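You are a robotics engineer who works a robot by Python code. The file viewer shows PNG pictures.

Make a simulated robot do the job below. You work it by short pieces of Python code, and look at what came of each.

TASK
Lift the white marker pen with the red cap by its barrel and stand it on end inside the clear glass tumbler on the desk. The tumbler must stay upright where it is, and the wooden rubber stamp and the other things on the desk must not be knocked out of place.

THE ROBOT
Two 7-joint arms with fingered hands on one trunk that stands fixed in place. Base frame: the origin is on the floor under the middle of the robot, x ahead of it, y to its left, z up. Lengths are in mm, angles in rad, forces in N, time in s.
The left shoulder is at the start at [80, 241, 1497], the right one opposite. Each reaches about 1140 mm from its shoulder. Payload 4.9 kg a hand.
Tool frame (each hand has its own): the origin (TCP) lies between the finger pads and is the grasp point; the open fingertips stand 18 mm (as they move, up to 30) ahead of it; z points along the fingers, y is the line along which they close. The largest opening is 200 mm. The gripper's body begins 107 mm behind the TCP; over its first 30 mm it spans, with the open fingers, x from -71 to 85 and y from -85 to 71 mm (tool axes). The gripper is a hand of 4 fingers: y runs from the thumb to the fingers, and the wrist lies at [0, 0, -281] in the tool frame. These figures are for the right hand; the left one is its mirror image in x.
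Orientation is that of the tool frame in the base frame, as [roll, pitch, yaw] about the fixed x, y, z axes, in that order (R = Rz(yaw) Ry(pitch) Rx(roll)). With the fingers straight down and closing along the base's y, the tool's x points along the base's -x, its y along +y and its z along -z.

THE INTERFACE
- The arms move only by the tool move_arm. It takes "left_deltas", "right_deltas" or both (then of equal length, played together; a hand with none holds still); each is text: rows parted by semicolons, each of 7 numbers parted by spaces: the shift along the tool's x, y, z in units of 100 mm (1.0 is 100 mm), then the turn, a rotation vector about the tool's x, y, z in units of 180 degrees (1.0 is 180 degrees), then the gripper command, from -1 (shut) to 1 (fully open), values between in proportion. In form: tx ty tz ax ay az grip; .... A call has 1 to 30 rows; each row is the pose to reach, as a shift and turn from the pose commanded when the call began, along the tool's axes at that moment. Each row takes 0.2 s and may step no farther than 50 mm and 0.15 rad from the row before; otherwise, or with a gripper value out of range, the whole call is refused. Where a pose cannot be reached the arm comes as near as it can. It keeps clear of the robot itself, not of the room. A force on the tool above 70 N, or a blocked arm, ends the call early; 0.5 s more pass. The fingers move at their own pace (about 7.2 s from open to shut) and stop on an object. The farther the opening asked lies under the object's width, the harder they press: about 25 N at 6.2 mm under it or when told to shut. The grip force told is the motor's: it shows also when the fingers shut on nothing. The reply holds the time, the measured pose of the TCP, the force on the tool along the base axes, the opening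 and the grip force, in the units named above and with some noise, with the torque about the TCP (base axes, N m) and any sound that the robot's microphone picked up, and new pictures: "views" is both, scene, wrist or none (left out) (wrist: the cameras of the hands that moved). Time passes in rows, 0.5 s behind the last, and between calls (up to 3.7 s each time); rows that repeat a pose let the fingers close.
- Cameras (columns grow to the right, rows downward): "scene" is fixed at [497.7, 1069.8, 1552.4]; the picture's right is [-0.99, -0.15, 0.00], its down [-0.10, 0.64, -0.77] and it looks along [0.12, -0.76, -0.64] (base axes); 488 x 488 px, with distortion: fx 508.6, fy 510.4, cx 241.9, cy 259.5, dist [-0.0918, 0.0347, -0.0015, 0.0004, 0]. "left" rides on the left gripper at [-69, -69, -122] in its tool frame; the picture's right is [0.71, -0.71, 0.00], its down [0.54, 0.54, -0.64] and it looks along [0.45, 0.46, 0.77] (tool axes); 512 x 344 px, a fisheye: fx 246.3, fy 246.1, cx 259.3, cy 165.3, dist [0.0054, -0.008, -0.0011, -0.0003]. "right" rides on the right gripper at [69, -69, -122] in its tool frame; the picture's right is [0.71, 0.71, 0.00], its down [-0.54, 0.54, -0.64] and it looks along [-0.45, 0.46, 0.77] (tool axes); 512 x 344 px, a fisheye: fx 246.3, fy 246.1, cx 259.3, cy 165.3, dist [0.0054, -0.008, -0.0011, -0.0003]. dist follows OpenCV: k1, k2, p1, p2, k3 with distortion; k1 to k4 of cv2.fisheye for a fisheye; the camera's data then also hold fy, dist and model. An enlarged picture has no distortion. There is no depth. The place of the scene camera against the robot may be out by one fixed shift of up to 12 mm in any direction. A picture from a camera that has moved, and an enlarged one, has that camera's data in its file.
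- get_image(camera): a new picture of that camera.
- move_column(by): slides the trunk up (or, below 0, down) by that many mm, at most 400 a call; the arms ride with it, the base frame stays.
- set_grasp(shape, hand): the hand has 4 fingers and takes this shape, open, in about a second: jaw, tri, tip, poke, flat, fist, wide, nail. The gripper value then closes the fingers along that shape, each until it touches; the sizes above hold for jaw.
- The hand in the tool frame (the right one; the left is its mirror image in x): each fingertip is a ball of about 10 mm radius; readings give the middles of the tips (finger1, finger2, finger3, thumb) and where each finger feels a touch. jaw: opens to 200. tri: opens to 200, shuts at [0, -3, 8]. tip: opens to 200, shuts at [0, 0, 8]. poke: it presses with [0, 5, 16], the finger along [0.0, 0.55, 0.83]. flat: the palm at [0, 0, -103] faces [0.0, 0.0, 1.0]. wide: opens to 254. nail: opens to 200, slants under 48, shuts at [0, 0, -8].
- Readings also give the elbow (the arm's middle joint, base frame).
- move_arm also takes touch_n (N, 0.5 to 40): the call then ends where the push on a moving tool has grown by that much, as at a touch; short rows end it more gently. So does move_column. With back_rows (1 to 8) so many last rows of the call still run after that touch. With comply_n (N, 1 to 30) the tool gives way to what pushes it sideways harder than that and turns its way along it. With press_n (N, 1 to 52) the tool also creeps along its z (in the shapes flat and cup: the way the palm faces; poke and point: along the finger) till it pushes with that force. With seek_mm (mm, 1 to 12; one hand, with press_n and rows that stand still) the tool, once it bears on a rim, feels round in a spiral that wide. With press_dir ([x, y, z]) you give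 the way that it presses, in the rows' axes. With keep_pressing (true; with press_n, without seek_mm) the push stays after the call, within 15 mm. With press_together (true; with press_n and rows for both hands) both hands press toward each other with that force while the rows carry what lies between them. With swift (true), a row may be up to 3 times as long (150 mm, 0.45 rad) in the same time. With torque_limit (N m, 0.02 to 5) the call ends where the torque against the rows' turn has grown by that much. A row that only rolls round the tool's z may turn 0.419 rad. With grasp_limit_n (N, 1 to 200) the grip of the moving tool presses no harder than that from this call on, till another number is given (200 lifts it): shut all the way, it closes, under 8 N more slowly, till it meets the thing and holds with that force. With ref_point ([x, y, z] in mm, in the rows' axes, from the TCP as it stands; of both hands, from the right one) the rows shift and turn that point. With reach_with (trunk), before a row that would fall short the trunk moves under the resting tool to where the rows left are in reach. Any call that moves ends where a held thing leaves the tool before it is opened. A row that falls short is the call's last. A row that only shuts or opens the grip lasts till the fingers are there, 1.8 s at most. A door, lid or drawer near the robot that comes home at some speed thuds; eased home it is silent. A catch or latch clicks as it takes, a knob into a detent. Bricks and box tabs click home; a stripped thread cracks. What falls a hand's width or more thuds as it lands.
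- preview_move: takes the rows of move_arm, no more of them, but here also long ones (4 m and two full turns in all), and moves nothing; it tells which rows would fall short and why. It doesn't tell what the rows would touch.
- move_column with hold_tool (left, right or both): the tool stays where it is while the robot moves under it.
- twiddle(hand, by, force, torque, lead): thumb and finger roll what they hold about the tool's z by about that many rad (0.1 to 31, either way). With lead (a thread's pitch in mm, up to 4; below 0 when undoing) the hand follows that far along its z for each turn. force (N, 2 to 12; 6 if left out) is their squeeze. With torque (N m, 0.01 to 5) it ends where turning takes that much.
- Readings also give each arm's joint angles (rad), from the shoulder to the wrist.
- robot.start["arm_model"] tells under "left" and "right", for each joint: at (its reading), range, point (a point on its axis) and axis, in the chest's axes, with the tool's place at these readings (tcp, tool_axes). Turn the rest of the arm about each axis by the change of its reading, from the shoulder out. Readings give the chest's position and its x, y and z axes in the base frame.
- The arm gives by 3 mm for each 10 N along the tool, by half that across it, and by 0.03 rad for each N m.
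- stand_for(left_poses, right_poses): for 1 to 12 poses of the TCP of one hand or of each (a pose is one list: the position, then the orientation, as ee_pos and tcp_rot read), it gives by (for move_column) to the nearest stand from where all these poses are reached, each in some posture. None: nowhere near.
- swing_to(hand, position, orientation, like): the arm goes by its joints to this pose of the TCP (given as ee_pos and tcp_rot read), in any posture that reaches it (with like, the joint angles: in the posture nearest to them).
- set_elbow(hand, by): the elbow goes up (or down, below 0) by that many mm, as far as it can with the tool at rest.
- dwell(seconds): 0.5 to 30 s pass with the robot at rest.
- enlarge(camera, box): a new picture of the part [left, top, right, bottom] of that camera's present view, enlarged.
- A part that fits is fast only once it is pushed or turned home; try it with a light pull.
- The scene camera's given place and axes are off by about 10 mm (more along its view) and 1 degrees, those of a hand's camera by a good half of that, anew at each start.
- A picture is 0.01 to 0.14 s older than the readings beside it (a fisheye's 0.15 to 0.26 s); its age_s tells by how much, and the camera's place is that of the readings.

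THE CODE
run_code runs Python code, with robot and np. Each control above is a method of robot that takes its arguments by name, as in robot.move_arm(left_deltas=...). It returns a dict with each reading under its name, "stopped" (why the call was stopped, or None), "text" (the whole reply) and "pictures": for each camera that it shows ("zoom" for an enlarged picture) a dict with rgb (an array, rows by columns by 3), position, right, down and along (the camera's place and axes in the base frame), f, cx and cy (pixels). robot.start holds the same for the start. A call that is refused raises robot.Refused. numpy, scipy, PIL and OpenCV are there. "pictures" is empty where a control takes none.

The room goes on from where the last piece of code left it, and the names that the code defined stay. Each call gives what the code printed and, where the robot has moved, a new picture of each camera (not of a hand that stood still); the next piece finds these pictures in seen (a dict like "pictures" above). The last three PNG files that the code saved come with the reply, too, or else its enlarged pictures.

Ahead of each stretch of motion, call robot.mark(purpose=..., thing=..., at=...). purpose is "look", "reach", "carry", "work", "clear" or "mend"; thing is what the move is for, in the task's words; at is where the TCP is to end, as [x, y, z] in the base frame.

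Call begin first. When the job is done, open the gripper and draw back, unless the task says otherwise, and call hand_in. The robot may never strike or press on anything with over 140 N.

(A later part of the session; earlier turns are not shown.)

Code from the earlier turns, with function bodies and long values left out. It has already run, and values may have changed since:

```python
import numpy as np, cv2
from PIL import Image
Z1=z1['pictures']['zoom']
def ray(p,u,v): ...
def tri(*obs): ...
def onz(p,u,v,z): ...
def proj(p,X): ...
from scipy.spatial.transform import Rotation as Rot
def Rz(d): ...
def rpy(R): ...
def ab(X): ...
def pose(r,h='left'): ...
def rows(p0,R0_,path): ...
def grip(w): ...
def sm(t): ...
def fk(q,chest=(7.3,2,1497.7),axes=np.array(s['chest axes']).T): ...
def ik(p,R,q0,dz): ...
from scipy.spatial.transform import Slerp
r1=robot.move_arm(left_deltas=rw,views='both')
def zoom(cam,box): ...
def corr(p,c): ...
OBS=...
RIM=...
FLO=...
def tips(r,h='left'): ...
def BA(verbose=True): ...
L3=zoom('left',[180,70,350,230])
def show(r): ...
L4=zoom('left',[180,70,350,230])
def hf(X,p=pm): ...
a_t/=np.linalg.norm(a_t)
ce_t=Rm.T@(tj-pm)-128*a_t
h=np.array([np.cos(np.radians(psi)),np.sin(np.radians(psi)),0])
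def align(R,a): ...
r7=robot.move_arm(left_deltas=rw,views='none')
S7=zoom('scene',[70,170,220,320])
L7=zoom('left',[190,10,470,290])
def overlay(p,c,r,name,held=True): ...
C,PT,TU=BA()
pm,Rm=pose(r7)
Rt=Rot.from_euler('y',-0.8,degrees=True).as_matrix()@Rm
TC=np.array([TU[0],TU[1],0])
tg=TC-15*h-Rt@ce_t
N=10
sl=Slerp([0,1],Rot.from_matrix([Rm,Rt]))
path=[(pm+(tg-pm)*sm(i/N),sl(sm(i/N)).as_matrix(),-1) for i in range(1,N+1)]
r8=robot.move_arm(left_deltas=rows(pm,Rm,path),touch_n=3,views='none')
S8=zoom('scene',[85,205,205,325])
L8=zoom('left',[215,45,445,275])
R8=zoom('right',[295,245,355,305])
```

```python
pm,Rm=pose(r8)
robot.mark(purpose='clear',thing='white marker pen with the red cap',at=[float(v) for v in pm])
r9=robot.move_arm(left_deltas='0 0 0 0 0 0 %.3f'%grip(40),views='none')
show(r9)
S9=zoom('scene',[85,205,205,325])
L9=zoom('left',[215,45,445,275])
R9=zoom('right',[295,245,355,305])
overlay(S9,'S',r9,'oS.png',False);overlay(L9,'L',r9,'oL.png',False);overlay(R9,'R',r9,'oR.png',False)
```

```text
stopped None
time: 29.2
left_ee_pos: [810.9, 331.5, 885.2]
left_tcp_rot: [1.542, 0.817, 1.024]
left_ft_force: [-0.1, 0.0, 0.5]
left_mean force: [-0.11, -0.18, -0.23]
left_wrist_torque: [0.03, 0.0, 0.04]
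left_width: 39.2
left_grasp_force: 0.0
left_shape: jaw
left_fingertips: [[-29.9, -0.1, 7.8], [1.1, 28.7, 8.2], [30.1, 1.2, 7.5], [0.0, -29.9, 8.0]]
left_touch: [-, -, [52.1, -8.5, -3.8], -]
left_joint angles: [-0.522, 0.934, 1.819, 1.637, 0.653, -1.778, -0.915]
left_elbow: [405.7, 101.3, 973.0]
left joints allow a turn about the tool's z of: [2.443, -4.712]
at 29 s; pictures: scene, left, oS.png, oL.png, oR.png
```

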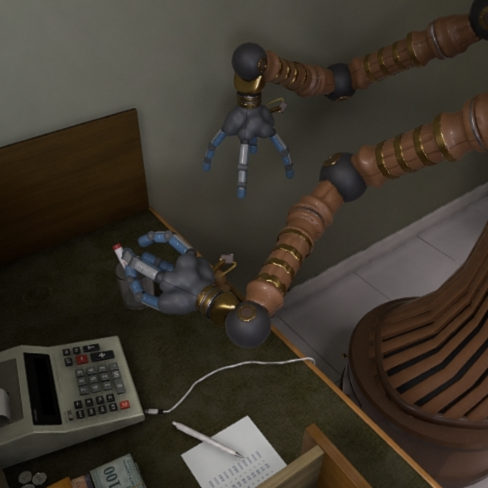

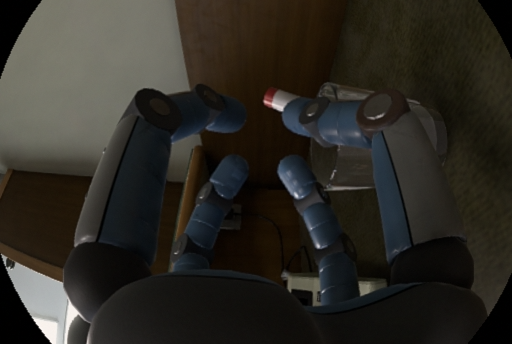

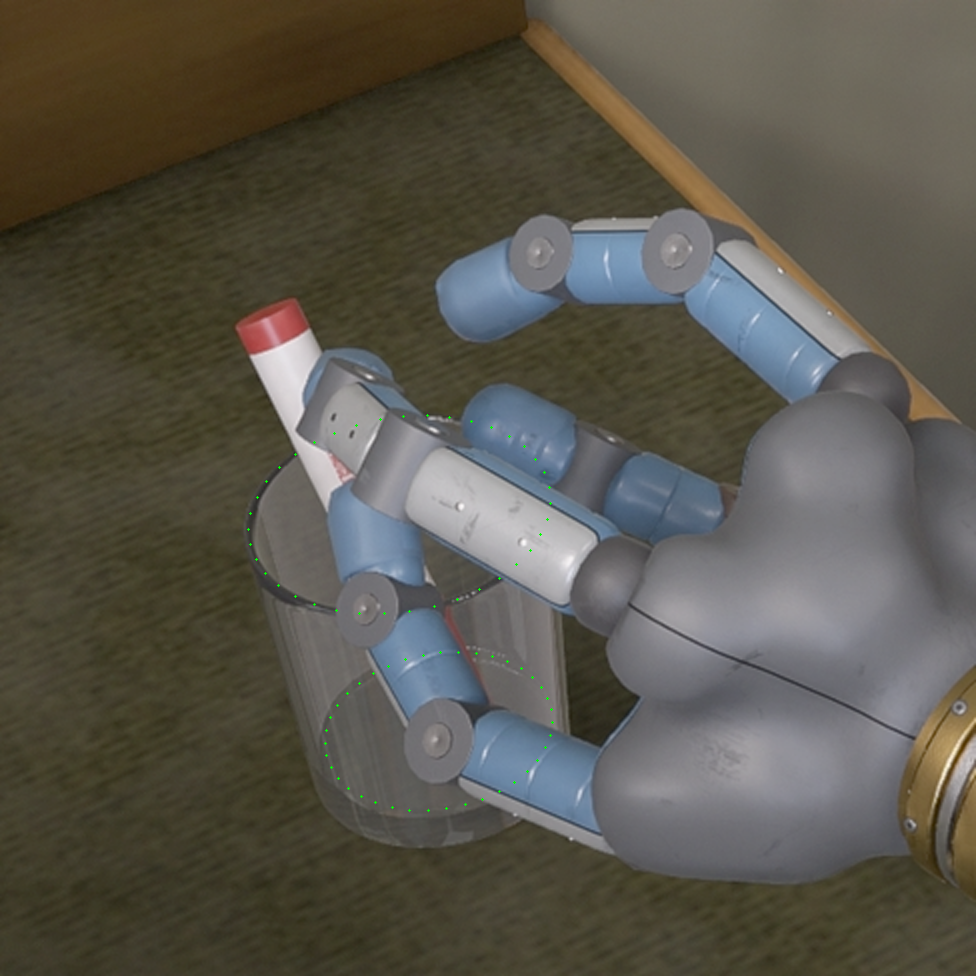

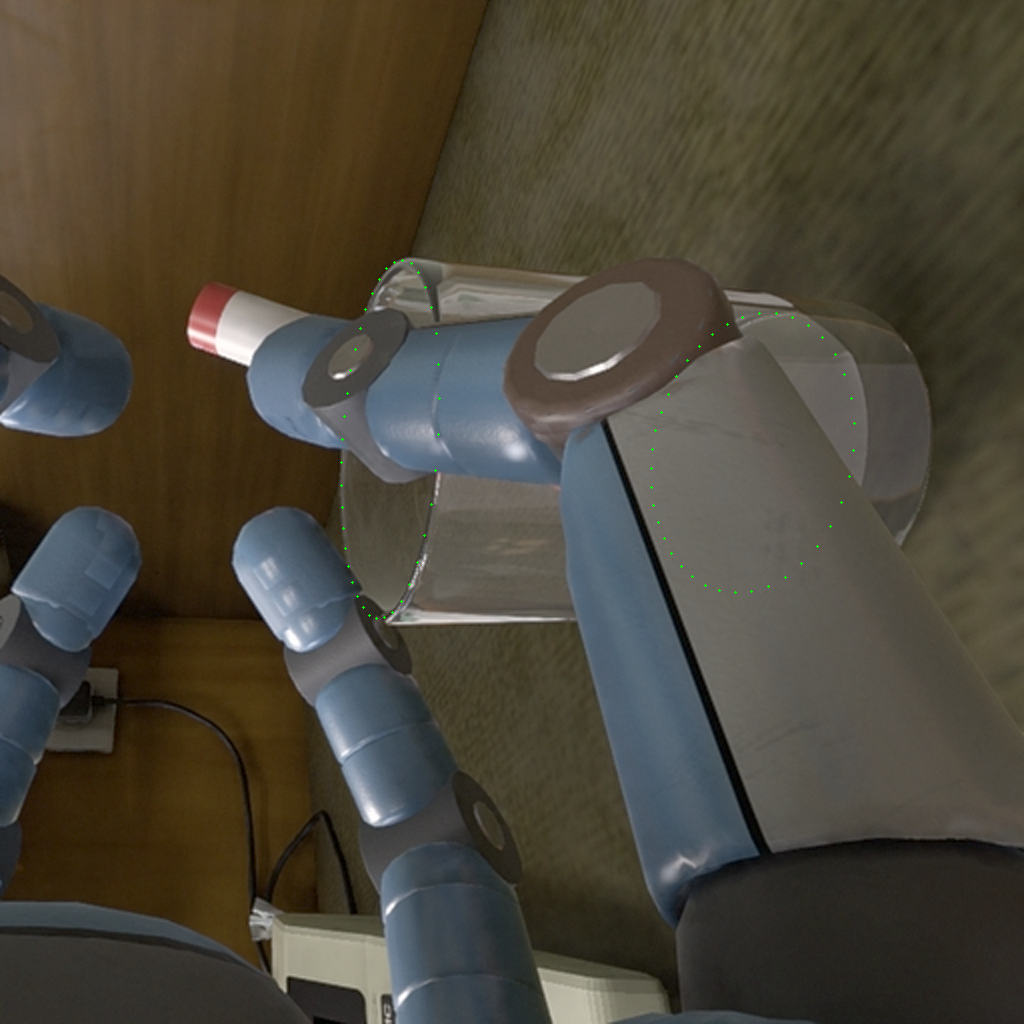

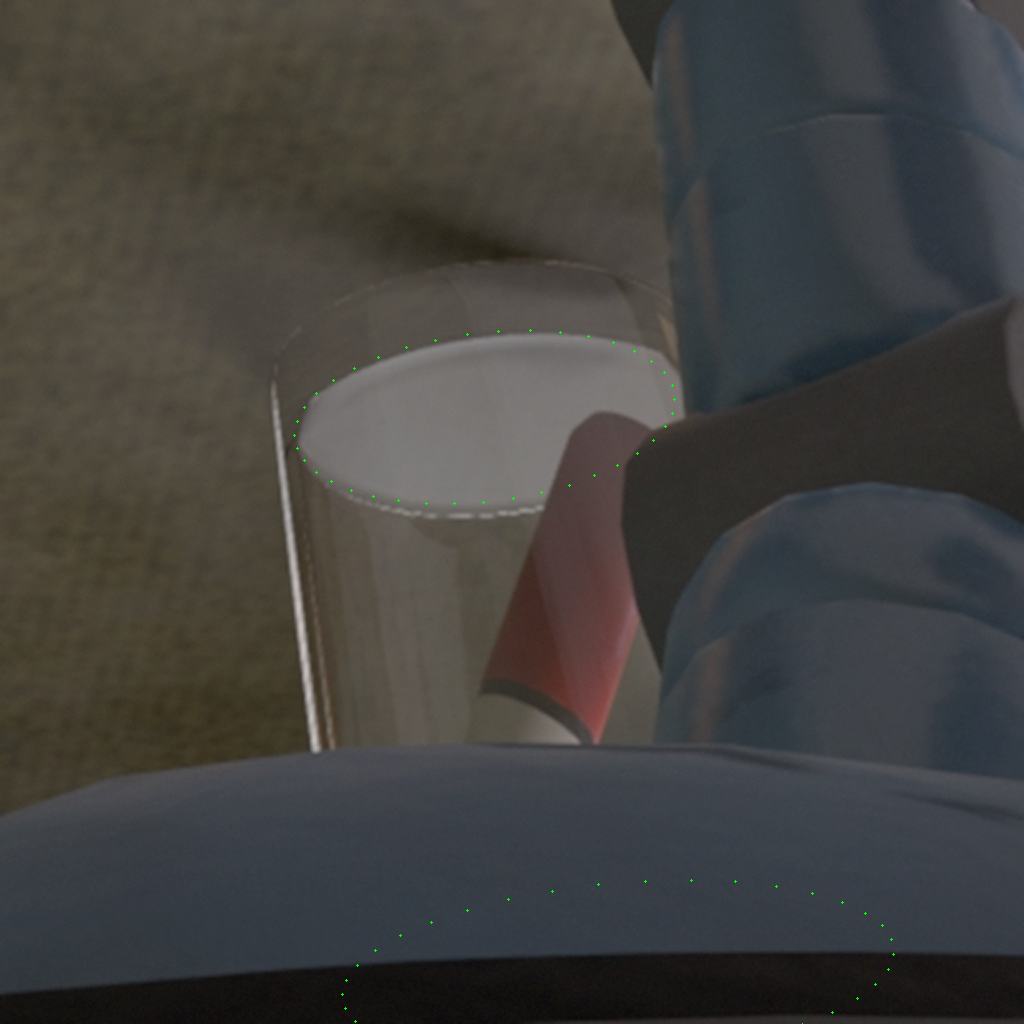

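```python
pm,Rm=pose(r9)
tg=pm-75*h+[0,0,125]
N=14;path=[]
for i in range(1,N+1):
    t=sm(i/N);c=pm-12*h+[0,0,60]
    p=(1-t)**2*pm+2*t*(1-t)*c+t*t*tg
    path.append((p,Rm,grip(40) if i<4 else 1.0))
rw=rows(pm,Rm,path)
pv=robot.preview_move(left_deltas=rw);print(pv['text'])
assert 'every row is in reach' in pv['text']
robot.mark(purpose='clear',thing='white marker pen with the red cap',at=[float(v) for v in tg])
r10=robot.move_arm(left_deltas=rw,views='none')
show(r10)
S10=zoom('scene',[105,215,245,325])
R10=zoom('right',[275,205,365,295])
```

```text
every row is in reach
left fingertips at the last pose, as now bent (base frame): [[741.0, 349.0, 1033.0], [762.0, 385.0, 1030.0], [763.0, 384.0, 990.0], [741.0, 347.0, 990.0]]
stopped None
time: 32.7
left_ee_pos: [746.3, 370.6, 1011.2]
left_tcp_rot: [1.535, 0.82, 1.016]
left_ft_force: [0.2, -0.4, 0.2]
left_wrist_torque: [0.02, 0.02, -0.03]
left_width: 199.9
left_grasp_force: 0.1
left_shape: jaw
left_fingertips: [[-109.4, 0.5, 8.0], [0.3, 110.3, 8.0], [110.4, 0.3, 8.4], [0.0, -110.4, 8.5]]
left_joint angles: [-0.499, 0.635, 1.463, 1.946, 0.977, -1.721, -0.382]
left_elbow: [337.1, 146.3, 890.6]
left joints allow a turn about the tool's z of: [2.793, -3.665]
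at 33 s; pictures: scene, left, 081_zoom.png, 082_zoom.png
```

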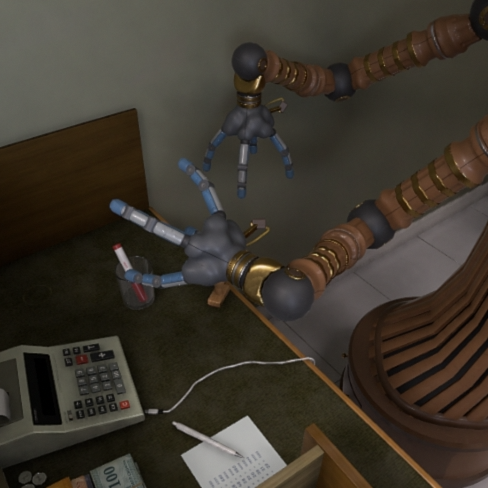

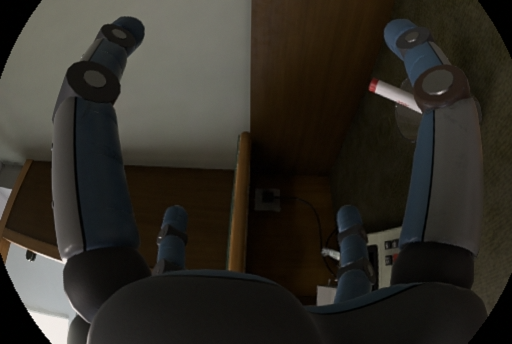

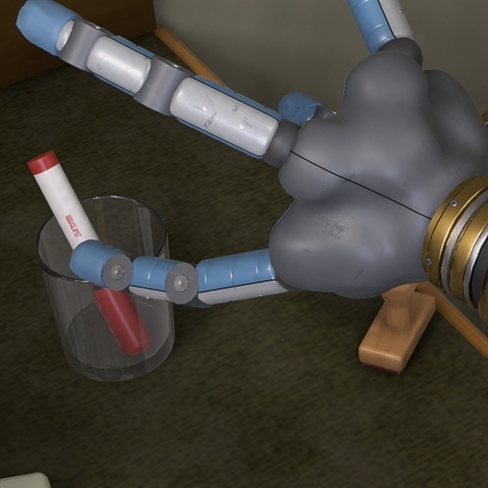

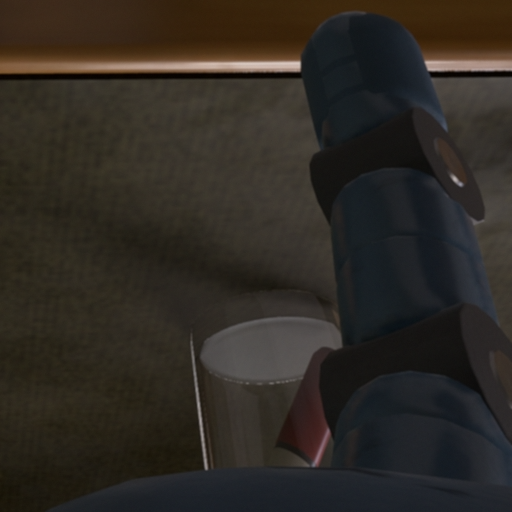

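```python
Sc=corr(S10,C['S']);Lc=corr(seen['left'],C['L']);Rc_=corr(R10,C['R'])
top,e1=tri((Sc,41,159),(Lc,371,85));cjn,e2=tri((Sc,110,291),(Rc_,295,457))
d=top-cjn;print(top,e1,cjn,e2,np.linalg.norm(d),'lean',np.degrees(np.arccos(d[2]/np.linalg.norm(d))),'foot',top-136*d/np.linalg.norm(d))
print('tips',tips(r10))
Image.fromarray(np.hstack([Z1['rgb'],S10['rgb']])).save('cmp1.png')
Image.fromarray(np.hstack([r1['pictures']['scene']['rgb'],seen['scene']['rgb']])).save('cmp2.png')
```

```text
[875.66 295.18 878.99] [0.3, 0.3] [835.37 324.76 804.09] [2.7, 2.7] 90.04080832654427 lean 33.718889019382146 foot [814.8  339.86 765.87]
tips [[ 714.07  303.45 1091.72]
 [ 792.41  437.33 1086.38]
 [ 793.33  430.58  930.89]
 [ 714.5   295.67  936.14]]
at 33 s; pictures: cmp1.png, cmp2.png
```

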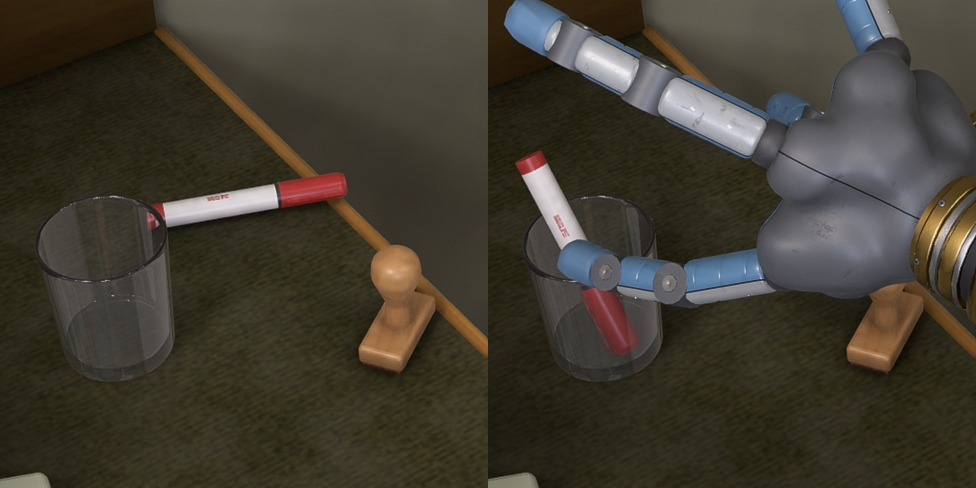

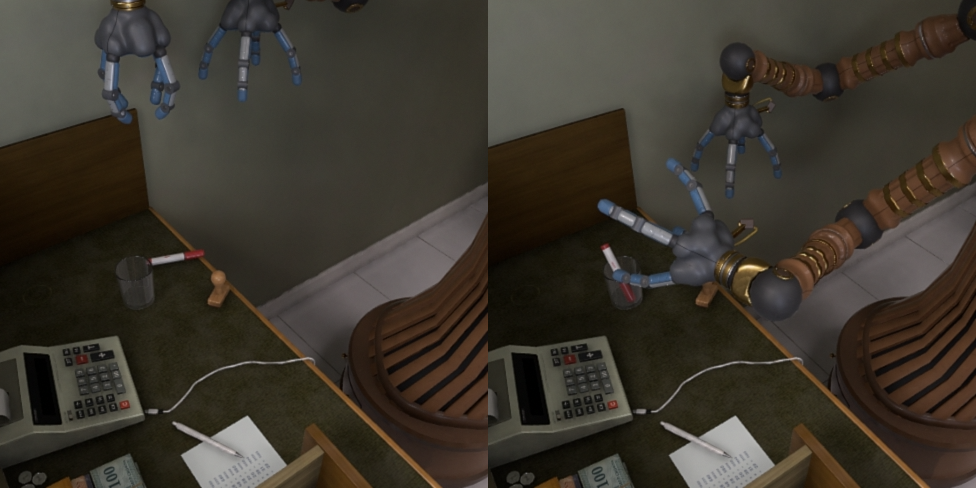

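Request:
hand_in()

```text
Handed in.
```

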